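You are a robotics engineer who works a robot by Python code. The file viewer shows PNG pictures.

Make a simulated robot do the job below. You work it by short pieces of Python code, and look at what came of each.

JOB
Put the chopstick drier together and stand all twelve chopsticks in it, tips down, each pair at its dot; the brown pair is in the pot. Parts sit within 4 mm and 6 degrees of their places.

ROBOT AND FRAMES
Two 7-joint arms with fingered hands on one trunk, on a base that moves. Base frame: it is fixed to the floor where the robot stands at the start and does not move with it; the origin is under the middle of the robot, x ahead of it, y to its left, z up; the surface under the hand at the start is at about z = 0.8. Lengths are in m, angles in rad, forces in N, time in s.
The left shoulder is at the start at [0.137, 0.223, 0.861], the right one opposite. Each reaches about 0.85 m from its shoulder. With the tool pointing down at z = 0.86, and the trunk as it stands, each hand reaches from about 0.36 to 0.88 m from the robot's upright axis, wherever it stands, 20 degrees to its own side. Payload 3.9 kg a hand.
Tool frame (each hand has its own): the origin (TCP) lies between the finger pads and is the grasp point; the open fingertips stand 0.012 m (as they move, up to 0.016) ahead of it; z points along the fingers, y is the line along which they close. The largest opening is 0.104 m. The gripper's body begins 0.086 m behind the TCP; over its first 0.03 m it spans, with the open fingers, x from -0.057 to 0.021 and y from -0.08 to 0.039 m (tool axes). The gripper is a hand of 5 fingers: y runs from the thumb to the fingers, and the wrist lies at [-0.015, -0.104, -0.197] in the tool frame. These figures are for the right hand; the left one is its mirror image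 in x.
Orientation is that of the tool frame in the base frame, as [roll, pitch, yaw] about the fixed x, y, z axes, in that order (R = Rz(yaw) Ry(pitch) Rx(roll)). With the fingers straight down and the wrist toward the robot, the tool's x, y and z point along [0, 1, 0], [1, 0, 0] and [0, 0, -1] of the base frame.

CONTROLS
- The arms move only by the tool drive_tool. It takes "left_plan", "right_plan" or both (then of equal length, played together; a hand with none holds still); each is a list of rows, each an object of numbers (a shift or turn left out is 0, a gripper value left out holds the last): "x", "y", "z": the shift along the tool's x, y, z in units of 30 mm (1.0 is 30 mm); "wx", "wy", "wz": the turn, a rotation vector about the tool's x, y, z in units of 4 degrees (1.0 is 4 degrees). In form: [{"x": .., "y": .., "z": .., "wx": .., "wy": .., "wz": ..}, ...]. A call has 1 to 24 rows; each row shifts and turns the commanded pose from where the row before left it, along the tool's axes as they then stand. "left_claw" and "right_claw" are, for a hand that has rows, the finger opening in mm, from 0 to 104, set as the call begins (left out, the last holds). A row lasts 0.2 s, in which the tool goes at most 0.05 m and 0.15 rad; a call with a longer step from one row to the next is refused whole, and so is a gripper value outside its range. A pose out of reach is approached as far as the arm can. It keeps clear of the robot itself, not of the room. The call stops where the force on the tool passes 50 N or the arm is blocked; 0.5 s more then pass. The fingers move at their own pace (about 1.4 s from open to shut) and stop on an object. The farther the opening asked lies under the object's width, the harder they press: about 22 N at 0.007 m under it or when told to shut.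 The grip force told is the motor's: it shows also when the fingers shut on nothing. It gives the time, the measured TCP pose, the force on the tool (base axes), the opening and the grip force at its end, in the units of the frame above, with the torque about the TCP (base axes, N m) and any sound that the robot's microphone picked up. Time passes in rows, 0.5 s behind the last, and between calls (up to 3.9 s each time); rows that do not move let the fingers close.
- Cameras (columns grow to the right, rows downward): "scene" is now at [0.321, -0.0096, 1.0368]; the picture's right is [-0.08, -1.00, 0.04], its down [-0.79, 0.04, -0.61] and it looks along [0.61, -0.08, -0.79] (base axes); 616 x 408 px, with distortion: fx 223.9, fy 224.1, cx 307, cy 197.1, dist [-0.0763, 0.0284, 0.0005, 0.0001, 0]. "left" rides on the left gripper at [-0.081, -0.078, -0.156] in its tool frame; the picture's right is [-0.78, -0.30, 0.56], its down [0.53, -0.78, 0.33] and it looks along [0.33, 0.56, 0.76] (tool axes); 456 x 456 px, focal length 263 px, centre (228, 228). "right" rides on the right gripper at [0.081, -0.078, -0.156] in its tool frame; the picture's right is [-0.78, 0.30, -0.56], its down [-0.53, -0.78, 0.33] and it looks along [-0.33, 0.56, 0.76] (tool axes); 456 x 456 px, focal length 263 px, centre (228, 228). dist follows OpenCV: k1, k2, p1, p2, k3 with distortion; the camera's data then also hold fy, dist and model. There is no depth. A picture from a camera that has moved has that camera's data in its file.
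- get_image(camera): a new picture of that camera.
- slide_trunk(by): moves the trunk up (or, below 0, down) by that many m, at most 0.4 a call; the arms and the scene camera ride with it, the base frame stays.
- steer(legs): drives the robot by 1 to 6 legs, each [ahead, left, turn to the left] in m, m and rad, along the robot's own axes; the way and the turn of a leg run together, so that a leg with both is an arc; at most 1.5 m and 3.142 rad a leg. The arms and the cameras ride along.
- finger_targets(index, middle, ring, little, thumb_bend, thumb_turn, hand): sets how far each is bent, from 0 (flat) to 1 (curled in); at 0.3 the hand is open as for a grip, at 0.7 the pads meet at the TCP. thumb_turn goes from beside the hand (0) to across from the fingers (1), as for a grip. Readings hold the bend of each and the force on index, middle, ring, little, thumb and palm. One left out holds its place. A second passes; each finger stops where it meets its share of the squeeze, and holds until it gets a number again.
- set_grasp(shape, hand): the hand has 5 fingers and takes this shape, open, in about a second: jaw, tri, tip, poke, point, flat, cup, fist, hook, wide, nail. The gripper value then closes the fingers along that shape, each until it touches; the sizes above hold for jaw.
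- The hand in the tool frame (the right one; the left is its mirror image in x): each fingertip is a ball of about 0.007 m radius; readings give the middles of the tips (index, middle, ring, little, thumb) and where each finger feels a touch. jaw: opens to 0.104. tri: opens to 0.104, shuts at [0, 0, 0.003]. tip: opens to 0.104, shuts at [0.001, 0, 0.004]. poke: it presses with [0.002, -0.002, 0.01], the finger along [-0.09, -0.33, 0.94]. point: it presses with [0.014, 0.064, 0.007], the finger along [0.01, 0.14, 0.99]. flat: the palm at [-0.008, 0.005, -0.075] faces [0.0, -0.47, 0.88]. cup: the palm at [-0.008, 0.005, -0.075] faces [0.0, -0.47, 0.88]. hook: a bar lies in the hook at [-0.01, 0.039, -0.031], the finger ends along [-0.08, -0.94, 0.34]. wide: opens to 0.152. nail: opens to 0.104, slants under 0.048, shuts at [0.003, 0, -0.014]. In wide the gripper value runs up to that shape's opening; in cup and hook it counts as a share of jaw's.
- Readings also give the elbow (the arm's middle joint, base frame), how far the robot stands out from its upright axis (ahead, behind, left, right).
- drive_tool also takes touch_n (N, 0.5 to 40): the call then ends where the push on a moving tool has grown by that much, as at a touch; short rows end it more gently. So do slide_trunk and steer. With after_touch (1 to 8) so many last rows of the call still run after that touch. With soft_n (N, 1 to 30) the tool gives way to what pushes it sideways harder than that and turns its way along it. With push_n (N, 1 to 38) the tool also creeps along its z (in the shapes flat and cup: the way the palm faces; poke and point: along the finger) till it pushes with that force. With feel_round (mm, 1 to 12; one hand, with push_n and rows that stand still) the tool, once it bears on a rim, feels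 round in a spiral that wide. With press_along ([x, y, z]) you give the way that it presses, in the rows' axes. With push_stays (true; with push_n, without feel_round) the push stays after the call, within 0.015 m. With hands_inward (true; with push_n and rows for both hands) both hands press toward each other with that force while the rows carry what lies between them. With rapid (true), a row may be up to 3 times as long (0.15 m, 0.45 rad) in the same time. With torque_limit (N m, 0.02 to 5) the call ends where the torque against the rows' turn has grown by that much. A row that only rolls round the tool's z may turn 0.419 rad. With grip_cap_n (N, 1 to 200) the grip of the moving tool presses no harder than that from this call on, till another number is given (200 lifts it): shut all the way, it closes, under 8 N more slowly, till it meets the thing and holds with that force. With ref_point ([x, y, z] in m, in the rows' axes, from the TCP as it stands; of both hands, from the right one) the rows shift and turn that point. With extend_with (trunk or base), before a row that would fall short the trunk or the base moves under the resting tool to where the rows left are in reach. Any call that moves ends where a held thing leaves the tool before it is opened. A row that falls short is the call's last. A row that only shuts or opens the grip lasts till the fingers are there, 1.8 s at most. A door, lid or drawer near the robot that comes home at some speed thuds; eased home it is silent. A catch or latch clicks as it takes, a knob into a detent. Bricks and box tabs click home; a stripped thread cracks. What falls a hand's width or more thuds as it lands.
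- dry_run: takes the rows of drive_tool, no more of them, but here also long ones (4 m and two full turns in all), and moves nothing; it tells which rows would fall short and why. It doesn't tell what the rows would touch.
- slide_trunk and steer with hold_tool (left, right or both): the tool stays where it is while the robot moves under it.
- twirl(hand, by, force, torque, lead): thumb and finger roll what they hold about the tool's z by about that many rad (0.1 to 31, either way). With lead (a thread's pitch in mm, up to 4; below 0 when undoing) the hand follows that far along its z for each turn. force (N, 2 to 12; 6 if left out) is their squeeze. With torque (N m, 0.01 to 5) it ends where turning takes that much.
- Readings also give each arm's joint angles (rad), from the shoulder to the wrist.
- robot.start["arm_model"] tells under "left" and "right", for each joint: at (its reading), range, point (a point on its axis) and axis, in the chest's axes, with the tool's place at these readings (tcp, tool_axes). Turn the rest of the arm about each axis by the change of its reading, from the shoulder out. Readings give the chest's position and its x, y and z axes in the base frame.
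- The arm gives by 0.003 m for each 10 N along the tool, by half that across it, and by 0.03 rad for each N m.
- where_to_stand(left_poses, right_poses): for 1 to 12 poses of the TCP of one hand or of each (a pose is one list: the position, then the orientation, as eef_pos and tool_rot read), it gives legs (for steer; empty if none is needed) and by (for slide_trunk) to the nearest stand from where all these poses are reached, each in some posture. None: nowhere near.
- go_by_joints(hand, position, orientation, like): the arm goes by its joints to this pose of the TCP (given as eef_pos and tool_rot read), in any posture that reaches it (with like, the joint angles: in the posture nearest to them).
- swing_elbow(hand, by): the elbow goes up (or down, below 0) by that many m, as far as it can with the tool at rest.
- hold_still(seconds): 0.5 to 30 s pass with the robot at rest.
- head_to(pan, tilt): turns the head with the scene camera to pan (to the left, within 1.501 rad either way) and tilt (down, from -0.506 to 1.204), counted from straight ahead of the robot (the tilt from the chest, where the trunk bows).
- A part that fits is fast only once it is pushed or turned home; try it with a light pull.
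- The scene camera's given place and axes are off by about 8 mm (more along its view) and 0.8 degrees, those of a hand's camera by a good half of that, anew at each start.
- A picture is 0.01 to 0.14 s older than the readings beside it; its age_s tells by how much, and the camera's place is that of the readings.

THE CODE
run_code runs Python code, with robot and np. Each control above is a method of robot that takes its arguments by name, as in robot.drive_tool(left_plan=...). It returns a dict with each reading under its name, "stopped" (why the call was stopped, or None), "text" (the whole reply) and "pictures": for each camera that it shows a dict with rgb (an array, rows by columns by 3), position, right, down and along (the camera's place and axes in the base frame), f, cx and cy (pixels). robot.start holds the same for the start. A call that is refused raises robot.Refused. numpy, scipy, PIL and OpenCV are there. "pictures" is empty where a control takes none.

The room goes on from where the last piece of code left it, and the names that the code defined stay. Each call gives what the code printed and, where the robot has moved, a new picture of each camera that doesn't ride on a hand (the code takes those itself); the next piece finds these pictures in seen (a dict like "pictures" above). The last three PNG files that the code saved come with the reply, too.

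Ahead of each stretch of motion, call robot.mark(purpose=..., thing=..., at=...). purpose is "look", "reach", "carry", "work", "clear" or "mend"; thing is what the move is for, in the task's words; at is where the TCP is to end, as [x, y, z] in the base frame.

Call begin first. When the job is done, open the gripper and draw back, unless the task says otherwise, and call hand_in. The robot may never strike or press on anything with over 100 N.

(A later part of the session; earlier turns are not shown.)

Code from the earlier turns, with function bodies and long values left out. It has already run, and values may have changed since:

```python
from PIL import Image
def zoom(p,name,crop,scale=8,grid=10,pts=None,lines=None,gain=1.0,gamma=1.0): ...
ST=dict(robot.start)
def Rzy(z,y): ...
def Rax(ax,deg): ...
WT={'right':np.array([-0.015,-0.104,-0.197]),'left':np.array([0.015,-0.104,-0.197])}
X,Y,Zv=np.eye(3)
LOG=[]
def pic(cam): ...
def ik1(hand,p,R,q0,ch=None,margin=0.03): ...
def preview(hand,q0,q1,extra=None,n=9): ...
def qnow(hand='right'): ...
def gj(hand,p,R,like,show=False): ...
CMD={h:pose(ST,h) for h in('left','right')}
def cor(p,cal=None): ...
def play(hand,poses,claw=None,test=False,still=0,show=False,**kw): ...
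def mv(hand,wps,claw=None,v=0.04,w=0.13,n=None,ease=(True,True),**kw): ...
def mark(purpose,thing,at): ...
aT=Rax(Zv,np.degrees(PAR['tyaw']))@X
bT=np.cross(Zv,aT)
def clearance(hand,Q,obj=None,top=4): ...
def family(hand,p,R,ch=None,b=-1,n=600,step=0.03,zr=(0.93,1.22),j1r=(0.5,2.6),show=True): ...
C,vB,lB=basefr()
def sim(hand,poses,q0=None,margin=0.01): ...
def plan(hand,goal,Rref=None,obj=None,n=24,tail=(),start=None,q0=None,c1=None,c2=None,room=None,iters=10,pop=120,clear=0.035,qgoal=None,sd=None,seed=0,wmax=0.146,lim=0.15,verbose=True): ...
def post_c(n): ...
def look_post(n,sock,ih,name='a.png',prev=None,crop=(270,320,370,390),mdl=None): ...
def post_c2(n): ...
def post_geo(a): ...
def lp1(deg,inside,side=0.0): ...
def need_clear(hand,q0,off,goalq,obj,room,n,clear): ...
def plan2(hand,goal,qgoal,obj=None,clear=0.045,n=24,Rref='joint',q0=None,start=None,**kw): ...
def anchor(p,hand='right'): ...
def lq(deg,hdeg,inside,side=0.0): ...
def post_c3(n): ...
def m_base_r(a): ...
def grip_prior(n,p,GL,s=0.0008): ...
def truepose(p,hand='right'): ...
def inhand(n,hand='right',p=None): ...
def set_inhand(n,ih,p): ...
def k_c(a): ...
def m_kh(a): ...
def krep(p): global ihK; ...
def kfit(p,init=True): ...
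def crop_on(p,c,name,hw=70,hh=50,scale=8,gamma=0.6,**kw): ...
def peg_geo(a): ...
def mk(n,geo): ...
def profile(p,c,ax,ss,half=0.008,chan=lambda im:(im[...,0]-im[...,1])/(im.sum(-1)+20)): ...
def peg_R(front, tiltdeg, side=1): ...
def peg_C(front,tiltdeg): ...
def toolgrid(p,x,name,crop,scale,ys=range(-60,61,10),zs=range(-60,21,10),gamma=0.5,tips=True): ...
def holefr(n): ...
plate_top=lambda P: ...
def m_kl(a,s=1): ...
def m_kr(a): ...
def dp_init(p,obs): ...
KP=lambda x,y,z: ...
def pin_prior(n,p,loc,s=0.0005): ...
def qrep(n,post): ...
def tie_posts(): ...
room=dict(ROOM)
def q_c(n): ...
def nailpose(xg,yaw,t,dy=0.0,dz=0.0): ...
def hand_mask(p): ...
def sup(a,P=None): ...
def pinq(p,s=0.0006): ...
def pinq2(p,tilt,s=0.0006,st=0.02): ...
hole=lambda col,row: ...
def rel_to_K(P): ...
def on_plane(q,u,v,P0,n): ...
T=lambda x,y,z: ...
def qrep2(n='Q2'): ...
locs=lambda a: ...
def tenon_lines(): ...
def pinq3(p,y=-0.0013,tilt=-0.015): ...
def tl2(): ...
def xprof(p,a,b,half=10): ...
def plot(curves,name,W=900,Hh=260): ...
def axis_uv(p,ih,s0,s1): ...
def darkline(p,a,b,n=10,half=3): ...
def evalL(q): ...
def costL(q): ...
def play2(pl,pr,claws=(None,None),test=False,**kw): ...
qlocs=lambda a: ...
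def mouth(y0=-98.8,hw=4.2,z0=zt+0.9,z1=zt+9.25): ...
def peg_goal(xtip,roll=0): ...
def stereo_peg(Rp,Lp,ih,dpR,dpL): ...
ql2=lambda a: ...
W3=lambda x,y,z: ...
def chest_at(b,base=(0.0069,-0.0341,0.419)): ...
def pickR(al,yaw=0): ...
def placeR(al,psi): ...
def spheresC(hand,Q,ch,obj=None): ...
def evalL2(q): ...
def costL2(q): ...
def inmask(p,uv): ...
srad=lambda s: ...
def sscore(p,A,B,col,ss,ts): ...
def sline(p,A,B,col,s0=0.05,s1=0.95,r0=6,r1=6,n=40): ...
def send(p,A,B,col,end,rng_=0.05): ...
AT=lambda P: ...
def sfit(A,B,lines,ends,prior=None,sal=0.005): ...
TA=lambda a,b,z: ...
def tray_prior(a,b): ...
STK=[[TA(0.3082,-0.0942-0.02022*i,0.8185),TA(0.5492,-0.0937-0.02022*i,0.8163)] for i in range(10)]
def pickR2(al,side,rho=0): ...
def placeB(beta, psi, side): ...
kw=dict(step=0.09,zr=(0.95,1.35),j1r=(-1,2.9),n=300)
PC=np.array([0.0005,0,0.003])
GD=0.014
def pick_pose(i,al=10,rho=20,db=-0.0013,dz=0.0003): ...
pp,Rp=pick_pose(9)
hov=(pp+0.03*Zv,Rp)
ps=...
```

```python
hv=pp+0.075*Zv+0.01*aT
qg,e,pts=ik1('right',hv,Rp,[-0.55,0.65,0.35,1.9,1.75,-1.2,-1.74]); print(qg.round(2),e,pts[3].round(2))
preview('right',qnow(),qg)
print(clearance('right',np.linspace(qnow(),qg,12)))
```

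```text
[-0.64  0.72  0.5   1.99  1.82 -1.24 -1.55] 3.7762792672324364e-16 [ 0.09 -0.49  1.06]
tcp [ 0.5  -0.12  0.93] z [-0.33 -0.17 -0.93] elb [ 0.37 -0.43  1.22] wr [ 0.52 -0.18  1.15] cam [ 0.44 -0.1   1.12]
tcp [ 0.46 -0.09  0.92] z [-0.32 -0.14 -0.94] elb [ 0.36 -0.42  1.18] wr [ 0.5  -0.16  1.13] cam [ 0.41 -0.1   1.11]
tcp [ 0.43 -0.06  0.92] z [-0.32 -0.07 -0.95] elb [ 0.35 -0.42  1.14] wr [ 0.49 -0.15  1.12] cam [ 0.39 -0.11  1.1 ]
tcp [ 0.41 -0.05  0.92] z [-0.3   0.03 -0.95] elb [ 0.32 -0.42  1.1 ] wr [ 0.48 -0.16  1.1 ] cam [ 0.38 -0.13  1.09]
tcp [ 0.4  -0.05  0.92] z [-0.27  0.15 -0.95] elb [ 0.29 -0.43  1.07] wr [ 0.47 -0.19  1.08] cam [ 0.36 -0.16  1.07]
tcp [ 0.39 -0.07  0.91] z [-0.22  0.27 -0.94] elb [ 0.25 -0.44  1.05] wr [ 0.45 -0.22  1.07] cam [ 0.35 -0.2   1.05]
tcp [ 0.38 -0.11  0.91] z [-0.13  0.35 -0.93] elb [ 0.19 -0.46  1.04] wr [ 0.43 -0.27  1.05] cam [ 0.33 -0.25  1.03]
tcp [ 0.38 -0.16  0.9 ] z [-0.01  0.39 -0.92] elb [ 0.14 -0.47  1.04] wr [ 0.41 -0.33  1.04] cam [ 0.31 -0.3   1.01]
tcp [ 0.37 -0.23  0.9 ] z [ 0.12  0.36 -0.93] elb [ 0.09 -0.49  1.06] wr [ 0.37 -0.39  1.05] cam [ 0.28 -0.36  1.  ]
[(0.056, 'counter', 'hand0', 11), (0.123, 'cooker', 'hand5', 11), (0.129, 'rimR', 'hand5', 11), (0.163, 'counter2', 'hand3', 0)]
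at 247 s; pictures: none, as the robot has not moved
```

```python
mark('reach','black chopstick',pp)
d=gj('right',hv,Rp,qg)
d=mv('right',[(pp+0.022*Zv,Rp)],claw=8,n=7)
print(ST['right_fingertips'])
R101=pic('right'); S101=pic('scene')
pos,R=truepose(R101); tips=[pos+R@np.array(t) for t in ST['right_fingertips']]
zoom(cor(R101),'a.png',(0,0,456,456),2,gamma=0.6,grid=0,lines=[tuple(s) for s in STK],pts=tips)
zoom(cor(R101),'b.png',(160,190,310,330),7,gamma=0.55,lines=[tuple(s) for s in STK],pts=tips)
```

```text
t 251.9 stopped None pos [ 0.3696 -0.229   0.8976] err [ 0.001  -0.0008  0.0011] rot err [0.001 0.002 0.002] F [0.3, 0.2, 0.5] T [0.0, -0.03, 0.01] open 0.0965 grip 0.0
   q [-0.639, 0.721, 0.501, 1.988, 1.824, -1.25, -1.555] elbow [0.0854, -0.4884, 1.061] ff [0.1, 0.0, 0.1, 0.0, 0.1, 0.0]
t 254.1 stopped None pos [ 0.3573 -0.2305  0.8434] err [-0.0014 -0.0009 -0.0001] rot err [0.001 0.002 0.002] F [0.7, -0.1, -0.3] T [-0.01, 0.0, 0.0] open 0.0102 grip 1.6
   q [-0.621, 0.665, 0.401, 1.876, 1.789, -1.218, -1.7] elbow [0.0746, -0.4695, 1.0475] ff [0.0, 0.0, 0.1, 0.1, 0.0, 0.1]
   >> right joints allow a turn about the tool's z of: [1.745, -2.618]
[[0.001, 0.0087, 0.0039], [-0.0094, -0.0038, -0.0472], [-0.0244, -0.0069, -0.0558], [-0.0368, -0.0079, -0.0617], [0.0007, -0.0139, 0.0036]]
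at 254 s; pictures: scene, a.png, b.png
```

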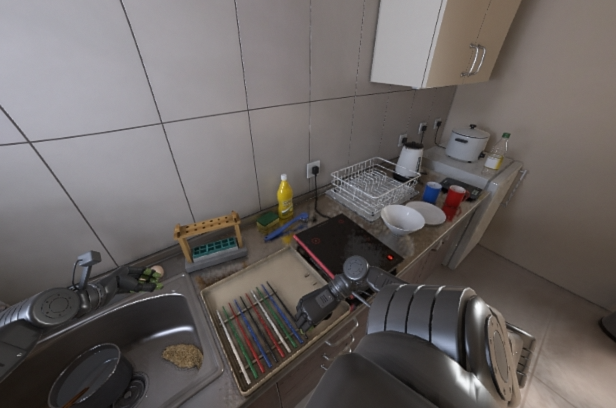

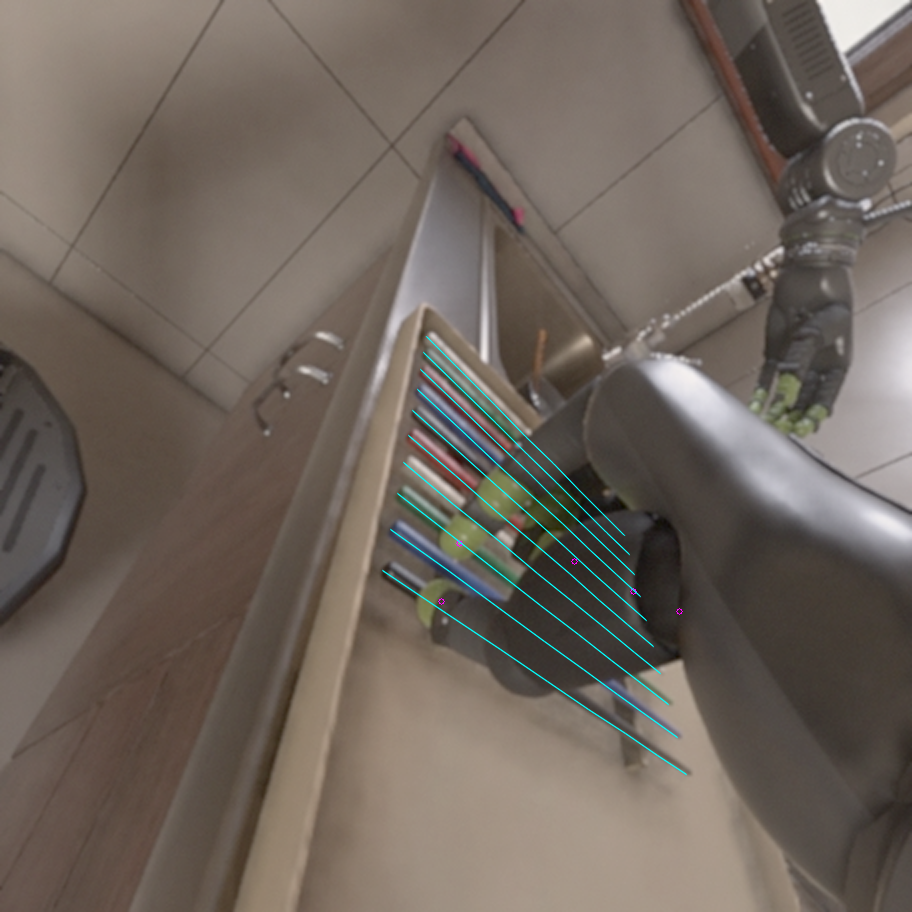

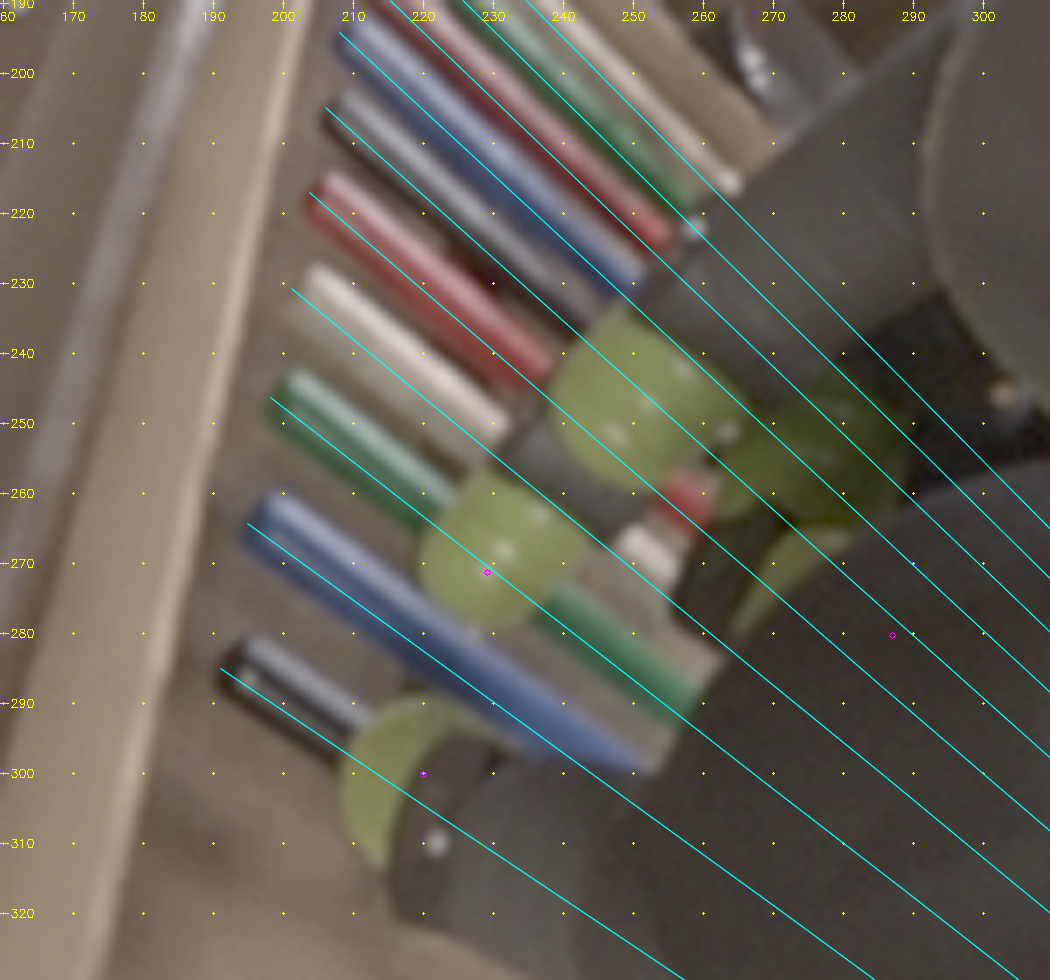

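```python
d=robot.get_image(camera='right'); print([k for k in d.keys()]); print(d['text'][:400])
R102=pic('right')
pos,R=truepose(R102); tips=[pos+R@np.array(t) for t in ST['right_fingertips']]
zoom(cor(R102),'b.png',(160,190,310,330),7,gamma=0.55,lines=[tuple(s) for s in STK],pts=tips)
for L in LOG:
    f=L.get('right_fingertips')
    if f and 120<L['time']<178: print(L['time'],L['right_opening'],f[0],f[4],L.get('right_finger bends',L.get('right_bends','')))
print([k for k in ST if k.startswith('right')])
```

```text
['stopped', 'text', 'taken', 'pictures']
taken
121.4 0.0034 [0.0102, 0.0068, 0.004] [0.0003, -0.0126, 0.0022] 
123.7 0.0037 [0.0092, 0.0067, 0.004] [-0.0007, -0.0132, 0.0019] 
125.7 0.0042 [0.0092, 0.0067, 0.004] [0.0006, -0.013, 0.0023] 
127.6 0.0313 [0.0088, 0.0224, 0.0045] [0.0, -0.0239, 0.0035] 
129.1 0.0313 [0.0088, 0.0224, 0.0045] [0.0, -0.0239, 0.0035] 
130.0 0.0984 [0.0014, 0.0582, 0.0035] [0.0001, -0.0595, 0.001] 
134.4 0.0162 [0.0012, 0.014, 0.0046] [-0.0005, -0.0158, 0.0032] 
136.7 0.0162 [0.0012, 0.014, 0.0046] [-0.0005, -0.0158, 0.0032] 
138.4 0.0056 [0.0017, 0.0097, 0.0043] [-0.0001, -0.0084, 0.0024] 
141.1 0.0056 [0.0011, 0.0082, 0.0037] [-0.0001, -0.0084, 0.0024] 
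145.9 0.0047 [0.0011, 0.0082, 0.0037] [-0.0001, -0.0084, 0.0024] 
147.8 0.0046 [0.0011, 0.0082, 0.0037] [-0.0001, -0.0084, 0.0024] 
149.2 0.0046 [0.0011, 0.0082, 0.0037] [-0.0001, -0.0084, 0.0024] 
151.6 0.0046 [0.0011, 0.0082, 0.0037] [-0.0001, -0.0084, 0.0024] 
154.0 0.0126 [0.0006, 0.013, 0.0031] [0.0001, -0.0142, 0.0027] 
154.9 0.0126 [0.0006, 0.013, 0.0031] [0.0001, -0.0142, 0.0027] 
160.2 0.0126 [-0.0001, 0.0133, 0.0037] [0.0001, -0.0142, 0.0027] 
162.8 0.0129 [0.0012, 0.0129, 0.0036] [0.0001, -0.0142, 0.0027] 
164.1 0.013 [0.0012, 0.0129, 0.0036] [0.0001, -0.0142, 0.0027] 
165.0 0.097 [0.0009, 0.0569, 0.0029] [0.0001, -0.0578, 0.0023] 
167.6 0.0161 [0.0036, 0.0144, -0.0139] [0.0022, -0.0156, -0.0151] 
172.1 0.016 [0.0029, 0.0158, -0.013] [0.0019, -0.0159, -0.0153] 
173.3 0.0164 [0.0025, 0.015, -0.0144] [0.0019, -0.0159, -0.0153] 
174.2 0.0064 [0.0046, 0.0091, -0.0146] [0.0031, -0.0119, -0.0147] 
175.7 0.005 [0.004, 0.0078, -0.0139] [0.0018, -0.0112, -0.0149] 
177.9 0.0 [0.0044, 0.0049, -0.0133] [0.0022, -0.0063, -0.0149] 
['right_eef_pos', 'right_tool_rot', 'right_force', 'right_wrist_torque', 'right_opening', 'right_grasp_force', 'right_shape', 'right_bend', 'right_finger forces', 'right_fingertips', 'right_joint angles', 'right_elbow', "right joints allow a turn about the tool's z of", 'right_mean force', 'right_touch']
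at 254 s; pictures: b.png
```

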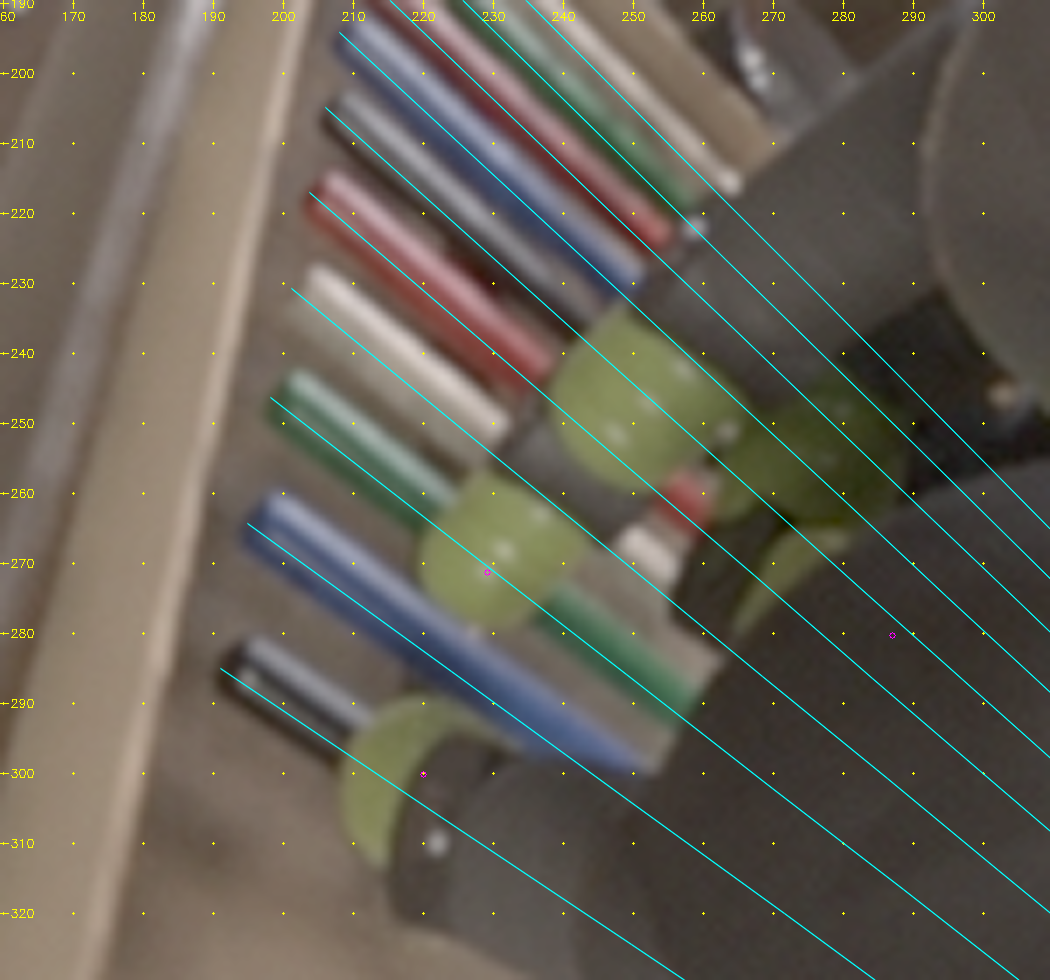

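```python
pp,Rp=pick_pose(9,db=0.0016+0.0006,dz=0.0008+0.0005)
mark('reach','black chopstick',pp)
d=play('right',[(pp+h*1e-3*Zv,Rp) for h in(16,10,5,1.5,0)],touch_n=2.5)
print(ST['right_fingertips'][0],ST['right_fingertips'][4],ST['right_touch'])
R103=pic('right')
pos,R=truepose(R103); tips=[pos+R@np.array(t) for t in ST['right_fingertips']]; print([ (AT(t)-AT(STK[9][0]))*1e3 for t in(tips[0],tips[4])])
zoom(cor(R103),'b.png',(160,200,310,340),7,gamma=0.55,lines=[tuple(s) for s in STK],pts=tips)
zoom(cor(R103),'a.png',(160,200,380,420),4,gamma=0.55,grid=0)
```

```text
t 255.4 stopped None pos [ 0.3584 -0.2258  0.8225] err [ 0.0002  0.0003 -0.    ] rot err [0.002 0.002 0.002] F [-0.3, -0.2, 0.0] T [-0.01, 0.02, 0.02] open 0.0081 grip 0.0
   q [-0.593, 0.642, 0.356, 1.824, 1.77, -1.208, -1.745] elbow [0.0767, -0.4658, 1.0397] ff [0.1, 0.0, 0.0, 0.0, 0.0, 0.1]
   >> right joints allow a turn about the tool's z of: [1.745, -3.665]
[0.0004, 0.0099, 0.0037] [0.0005, -0.012, 0.0033] [[0.0043, 0.0024, -0.0141], None, None, None, [0.003, -0.0049, -0.0147]]
[array([12.7, 11.4,  3.9]), array([12.6, -9.2, -3.2])]
at 255 s; pictures: scene, b.png, a.png
```

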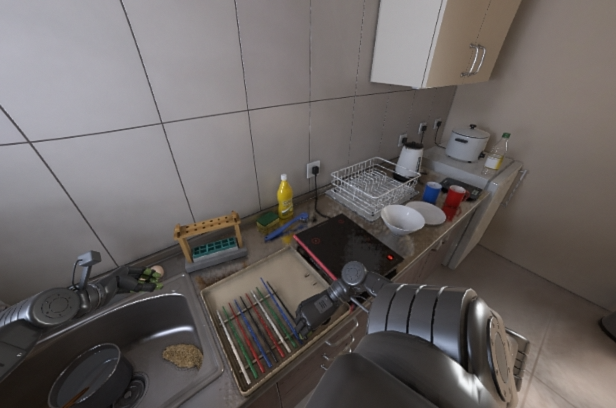

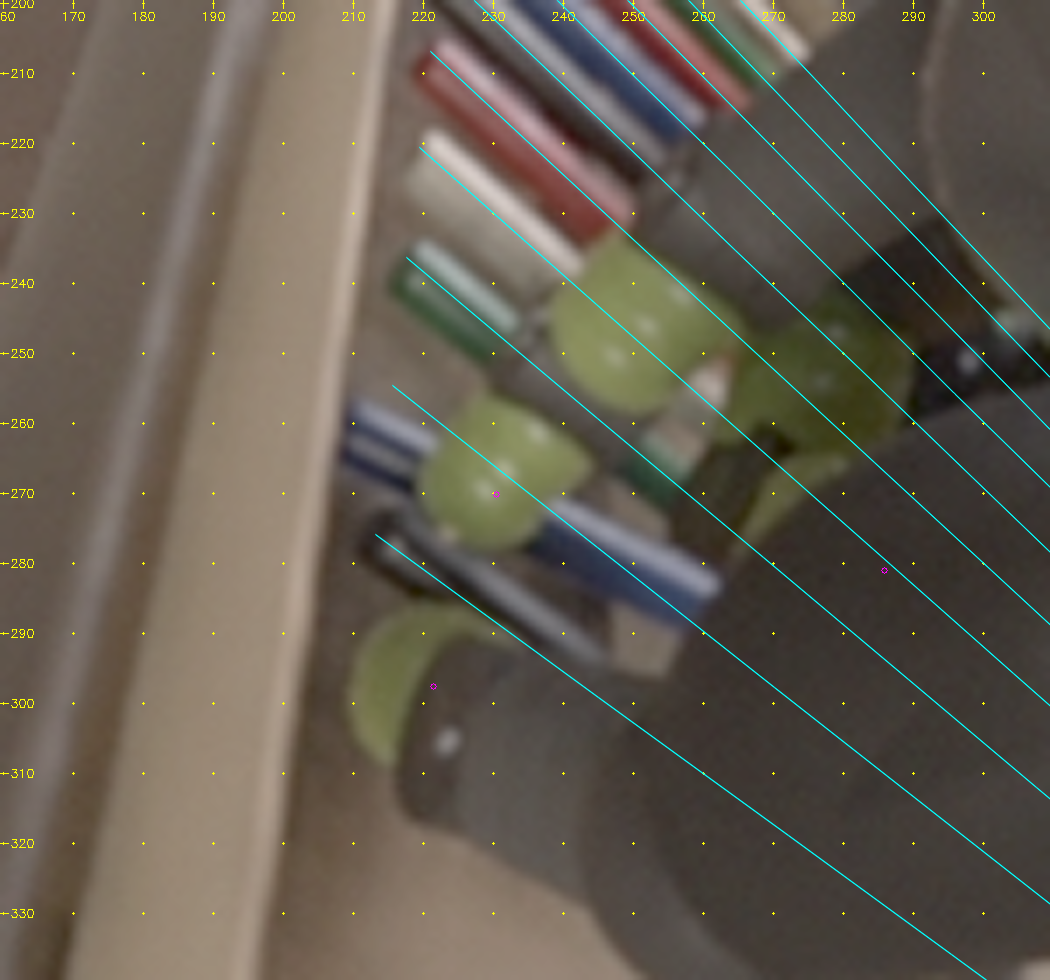

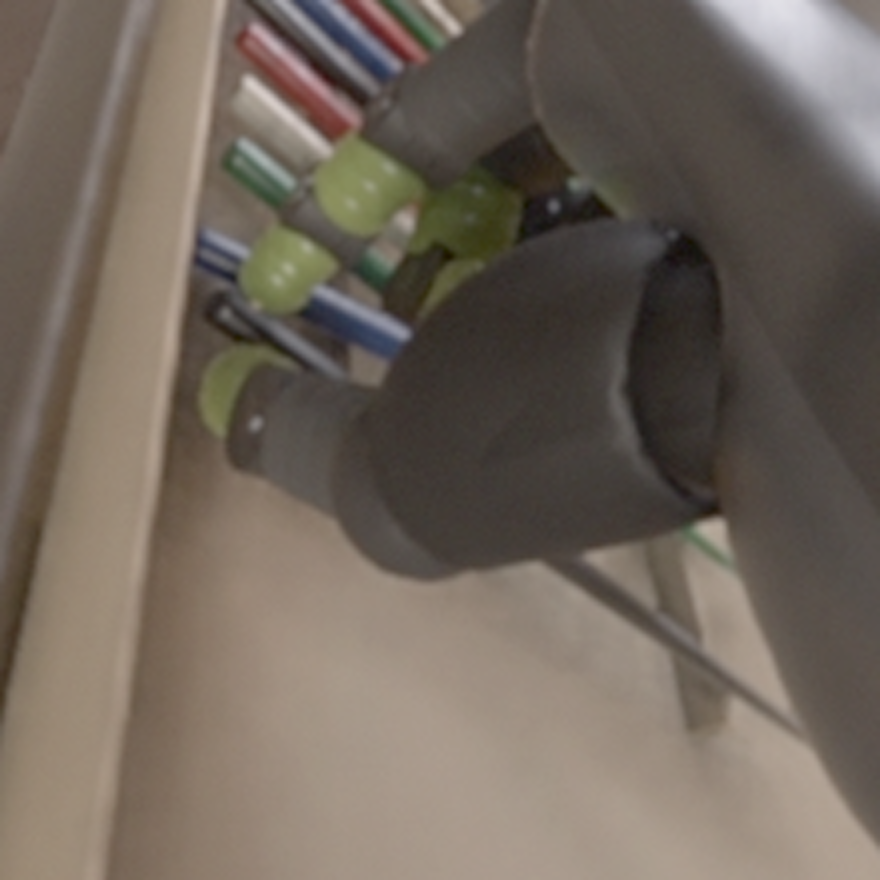

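```python
S103=pic('scene'); L10=pic('left')
d=play('right',[],claw=0,still=5,grip_cap_n=6)
print(ST['right_fingertips'][0],ST['right_fingertips'][4],d.get('right_touch'))
R104=pic('right'); S104=pic('scene'); L11=pic('left')
pos,R=truepose(R104); tips=[pos+R@np.array(t) for t in ST['right_fingertips']]; print([ (AT(t)-AT(STK[9][0]))*1e3 for t in(tips[0],tips[4])])
zoom(cor(R104),'a.png',(160,200,380,420),4,gamma=0.55,lines=[tuple(s) for s in STK[7:]],pts=tips)
zoom(cor(S104),'b.png',(230,260,330,360),9,gamma=0.8)
zoom(cor(L11),'c.png',(330,300,456,456),6,gamma=0.8)
```

```text
t 257.0 stopped None pos [ 0.3584 -0.2259  0.8227] err [0.0002 0.0002 0.0002] rot err [0.001 0.002 0.002] F [0.0, -0.3, 0.4] T [-0.02, -0.02, 0.03] open 0.0012 grip 5.9
   q [-0.593, 0.644, 0.358, 1.824, 1.77, -1.208, -1.744] elbow [0.0767, -0.4658, 1.0397] ff [5.8, 0.0, 0.0, 0.1, 5.7, 0.0]
   >> right joints allow a turn about the tool's z of: [1.745, -3.665]
[0.0018, 0.0065, 0.0049] [0.0, -0.0104, 0.003] [[0.0015, 0.0024, 0.0034], None, None, None, [0.0016, -0.0045, 0.0046]]
[array([11.6,  8.6,  1.8]), array([13.1, -8.1, -2. ])]
at 257 s; pictures: scene, a.png, b.png, c.png
```

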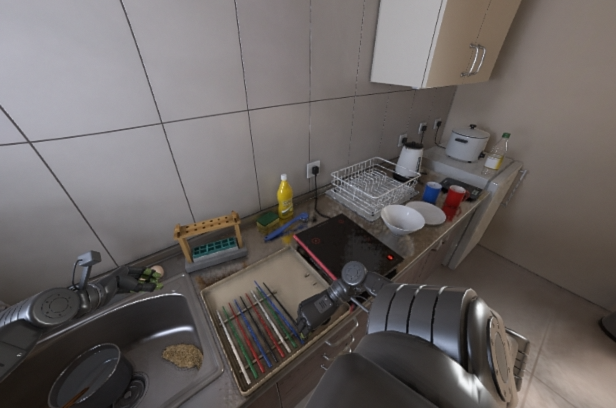

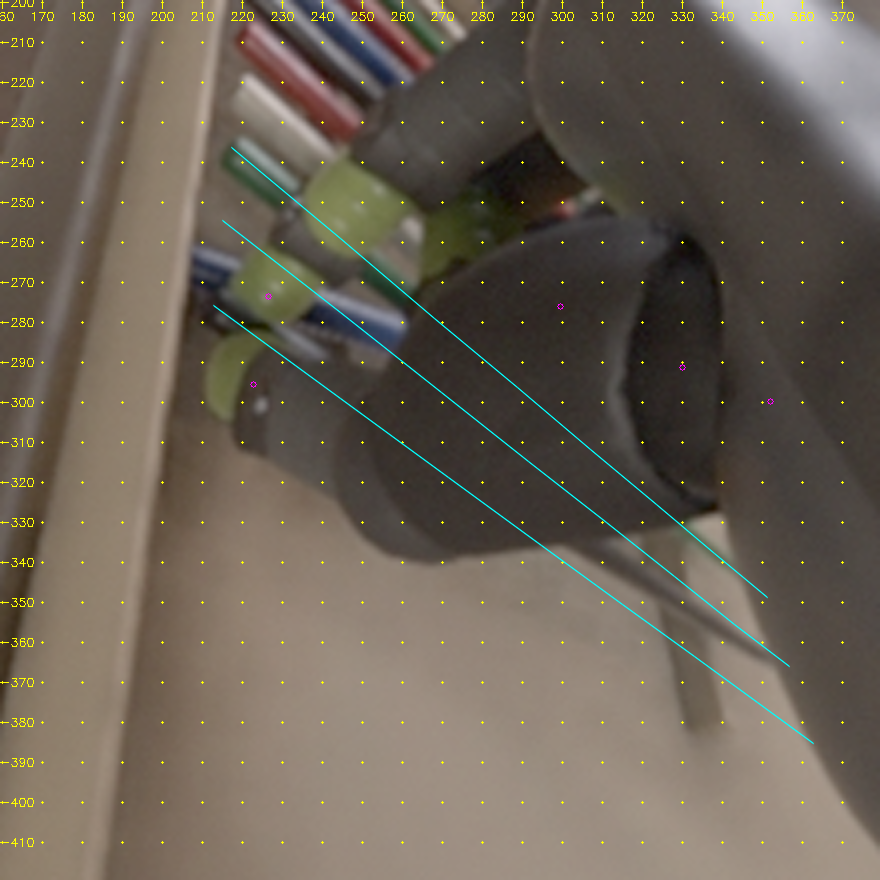

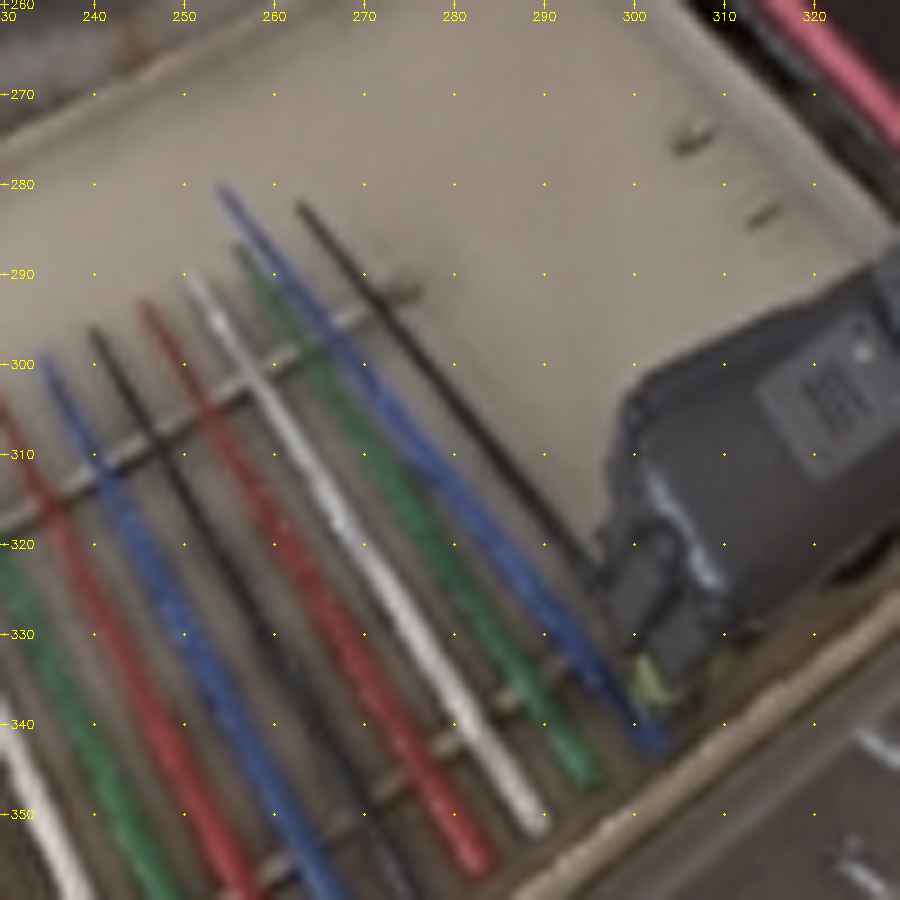

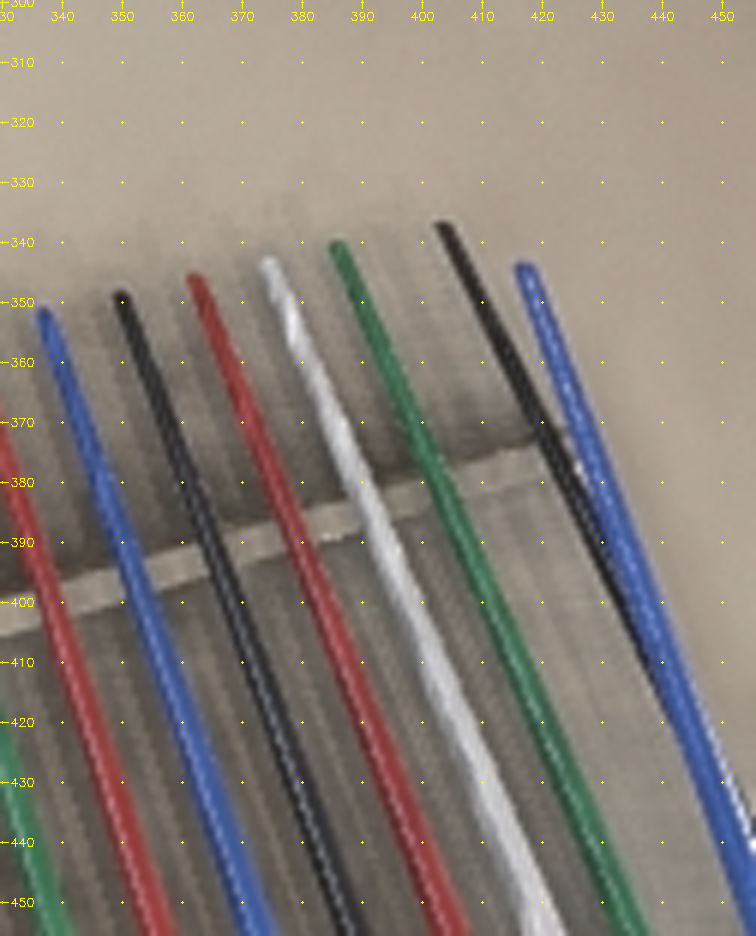

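```python
p0,R0=CMD['right']
mark('carry','black chopstick',hole(2,1)+0.11*Zv)
d=play('right',[(p0+h*1e-3*Zv+f*1e-3*aT,R0) for h,f in((1,0),(3,0),(5.5,0),(8,0),(11,0.3),(16,0.6),(22,1.2),(25,1.5))],grip_cap_n=2.5)
print(ST['right_fingertips'][0],ST['right_fingertips'][4],d.get('right_touch'))
R105=pic('right'); S105=pic('scene'); L12=pic('left')
zoom(cor(R105),'a.png',(160,200,380,420),4,gamma=0.55,lines=[tuple(s) for s in STK[7:]])
zoom(cor(S105),'b.png',(230,260,330,360),9,gamma=0.8)
zoom(cor(L12),'c.png',(330,300,456,456),6,gamma=0.8)
```

```text
t 258.9 stopped None pos [ 0.3606 -0.2259  0.8478] err [0.001  0.     0.0003] rot err [0.001 0.002 0.002] F [1.1, -0.4, -1.2] T [0.0, -0.01, 0.03] open 0.0009 grip 2.2
   q [-0.616, 0.667, 0.4, 1.892, 1.782, -1.215, -1.677] elbow [0.0781, -0.4725, 1.0494] ff [2.6, 0.0, 0.0, 0.0, 2.6, 0.1]
   >> right joints allow a turn about the tool's z of: [1.745, -2.618]
[0.0009, 0.0079, 0.0054] [0.0017, -0.0109, 0.0029] [[0.0011, 0.0032, 0.0048], None, None, None, [0.0011, -0.0046, 0.0044]]
at 259 s; pictures: scene, a.png, b.png, c.png
```

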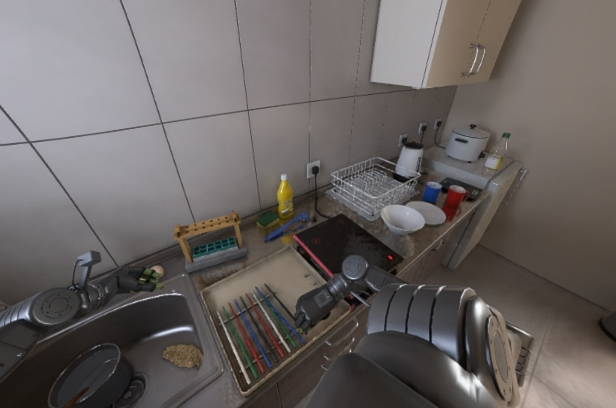

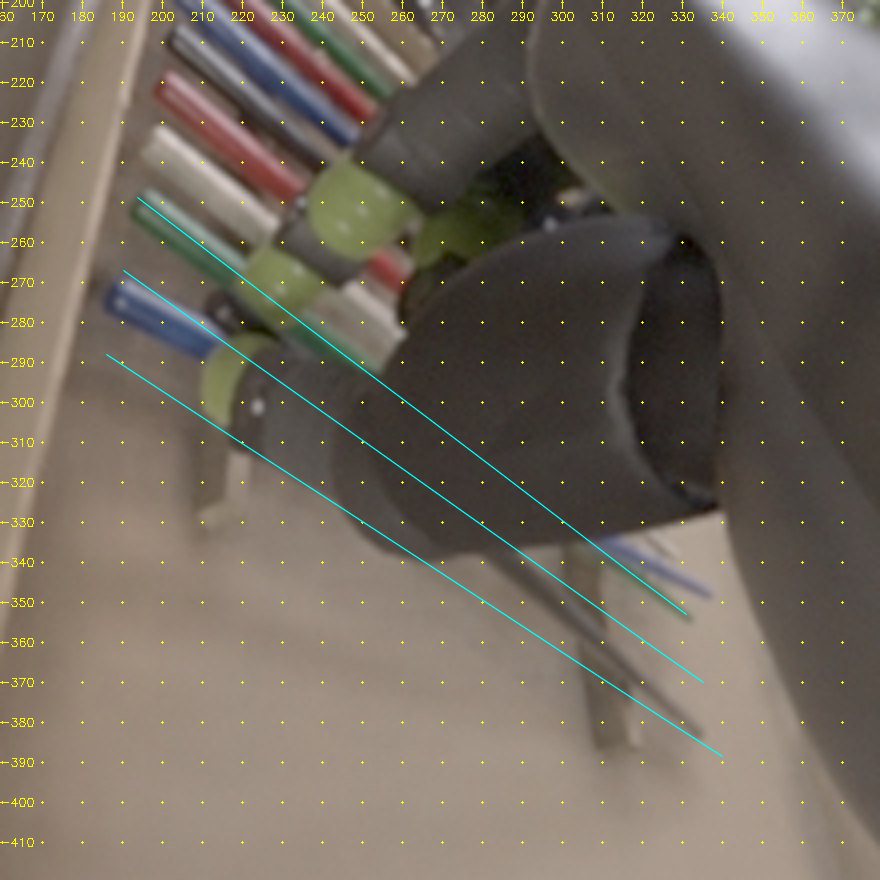

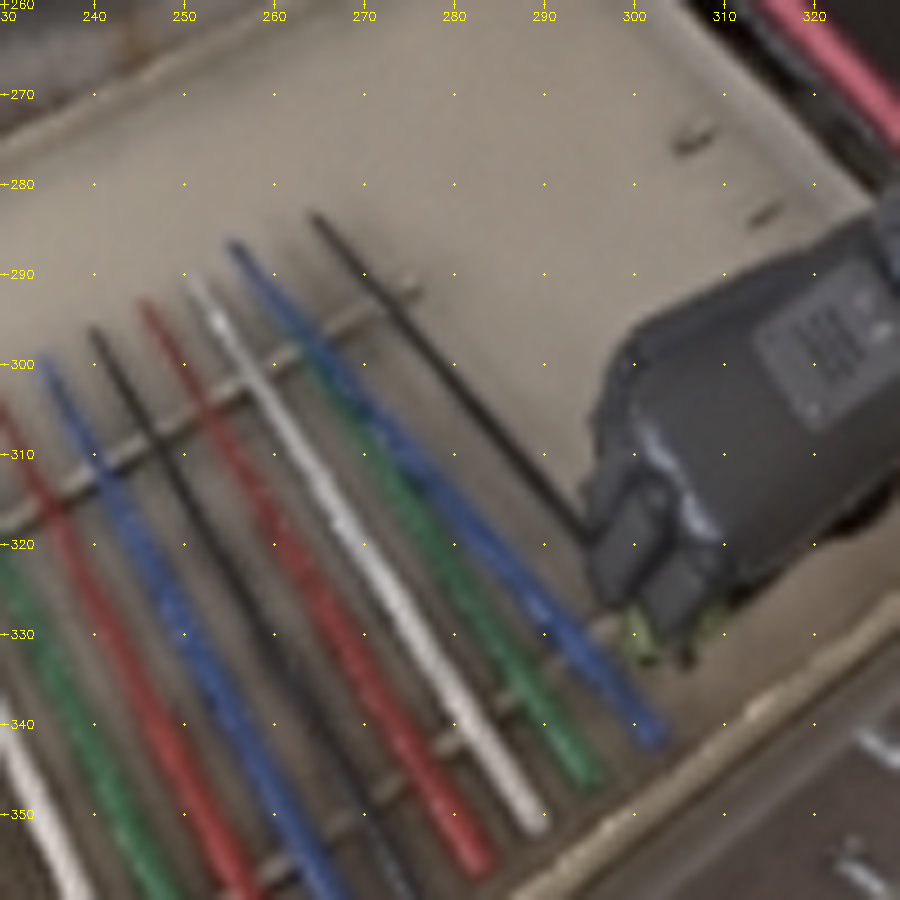

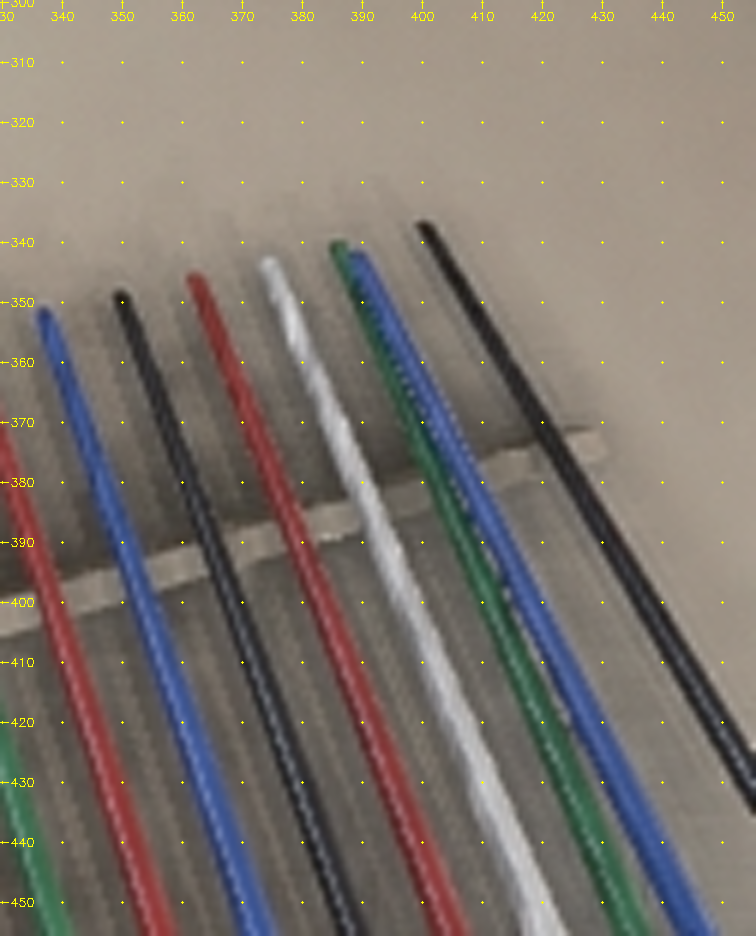

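```python
LP=0.241-GD
def handR(beta,rho=0,yaw=0): return Rax(Zv,yaw)@pickR2(beta,1,rho)
def arc_rows(tip,pinch0,beta0,rho0,beta1,end,n=20,th1=78,yaw1=0,yaw0=0):
    h=tip-pinch0; h[2]=0; hd=np.linalg.norm(h); h/=hd; L=np.linalg.norm(tip-pinch0); th0=np.degrees(np.arccos(hd/L))
    th=np.radians(np.linspace(th0,th1,30)); P=[tip-L*np.cos(t)*h+L*np.sin(t)*Zv for t in th]
    t0=P[-1]-P[-2]; t0/=np.linalg.norm(t0); D=np.linalg.norm(end-P[-1]); A=P[-1]; c1=A+(0.5*t0+0.9*Zv)*D*0.35; c2=end-(end-A)*[1,1,0.3]*0.3
    P+=[(1-s)**3*A+3*(1-s)**2*s*c1+3*(1-s)*s*s*c2+s**3*end for s in np.linspace(0,1,30)[1:]]
    P=np.array(P); cs=np.r_[0,np.cumsum(np.linalg.norm(np.diff(P,axis=0),axis=1))]
    wt=np.ones(n); wt[:4]=[0.3,0.45,0.6,0.8]; wt[-4:]=[0.8,0.6,0.4,0.15]; s=np.cumsum(wt)/wt.sum()*cs[-1]; out=[]
    for k,x in enumerate(s):
        pc=np.array([np.interp(x,cs,P[:,j]) for j in range(3)]); f=np.clip((x/cs[-1]-0.1)/0.75,0,1); f=f*f*(3-2*f)
        R=handR(beta0+(beta1-beta0)*f,rho0*max(0,1-(k+1)/4),yaw0+(yaw1-yaw0)*f); out.append((pc-R@PC,R))
    return out
p0,R0=CMD['right']; pin0=p0+R0@PC
ps=arc_rows(TA(0.547,-0.268,0.807),pin0,10,20,50,TA(0.64,-0.22,1.13),n=20)
Q,er=sim('right',ps); print(Q[::3].round(2),er.max(),clearance('right',Q,top=3),np.abs(np.diff(Q,axis=0)).max())
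print(np.array([AT(p) for p,R in ps])[::2].round(3))
play('right',ps,test=True)
```

```text
[[-0.63  0.71  0.4   1.97  1.69 -1.17 -1.57]
 [-0.6   0.91  0.39  2.2   1.45 -1.18 -1.15]
 [-0.49  1.    0.48  2.23  1.5  -1.2  -1.1 ]
 [-0.33  1.05  0.42  2.18  1.45 -1.08 -1.16]
 [-0.14  1.1   0.31  2.11  1.39 -0.96 -1.22]
 [ 0.36  1.15 -0.11  1.95  1.36 -0.94 -1.18]
 [ 0.64  1.01 -0.27  1.79  1.31 -1.04 -1.23]] 7.257282782666276e-14 [(0.015, 'counter', 'hand0', 0), (0.109, 'rimR', 'hand5', 0), (0.112, 'cooker', 'hand5', 0)] 0.21185864424468806
[[ 0.325 -0.275  0.856]
 [ 0.333 -0.274  0.885]
 [ 0.355 -0.273  0.931]
 [ 0.391 -0.272  0.974]
 [ 0.436 -0.271  1.008]
 [ 0.488 -0.27   1.029]
 [ 0.524 -0.264  1.069]
 [ 0.566 -0.249  1.103]
 [ 0.609 -0.231  1.124]
 [ 0.634 -0.221  1.131]]
20 rows: every row is in reach
at 259 s; pictures: scene
```

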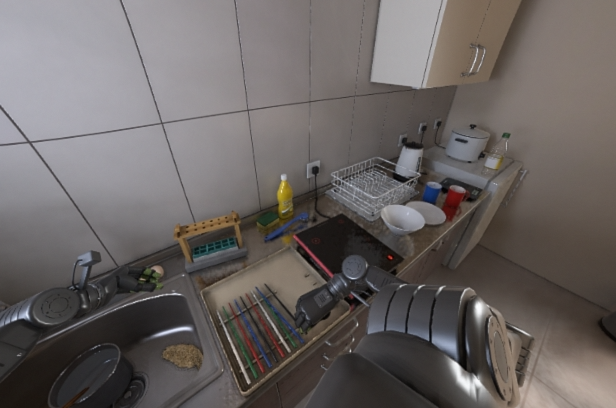

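```python
ps=arc_rows(TA(0.547,-0.268,0.807),pin0,10,20,50,TA(0.575,-0.245,1.11),n=18)
d=play('right',ps)
print(ST['right_fingertips'][0],ST['right_fingertips'][4],d.get('right_touch'))
R106=pic('right'); S106=pic('scene'); L13=pic('left')
Image.fromarray(R106['rgb']).resize((912,912),Image.BICUBIC).save('a.png')
Image.fromarray(L13['rgb']).resize((912,912),Image.BICUBIC).save('b.png')
zoom(cor(S106),'c.png',(160,150,350,400),4,gamma=0.8,grid=20)
```

```text
t 263.6 stopped None pos [ 0.6015 -0.161   1.1107] err [-0.0006 -0.0004 -0.0016] rot err [0.003 0.002 0.004] F [-0.6, -0.2, 0.1] T [0.0, -0.01, 0.02] open 0.0005 grip 2.5
   q [0.216, 1.147, 0.037, 2.019, 1.365, -0.948, -1.183] elbow [0.2759, -0.4808, 1.137] ff [2.5, 0.0, 0.0, 0.1, 2.6, 0.0]
   >> right joints allow a turn about the tool's z of: [1.745, -3.491]
[0.0009, 0.0079, 0.0054] [-0.0001, -0.0114, 0.0023] [[-0.0006, 0.0028, 0.0046], None, None, None, [-0.0003, -0.004, 0.0045]]
at 264 s; pictures: scene, a.png, b.png, c.png
```

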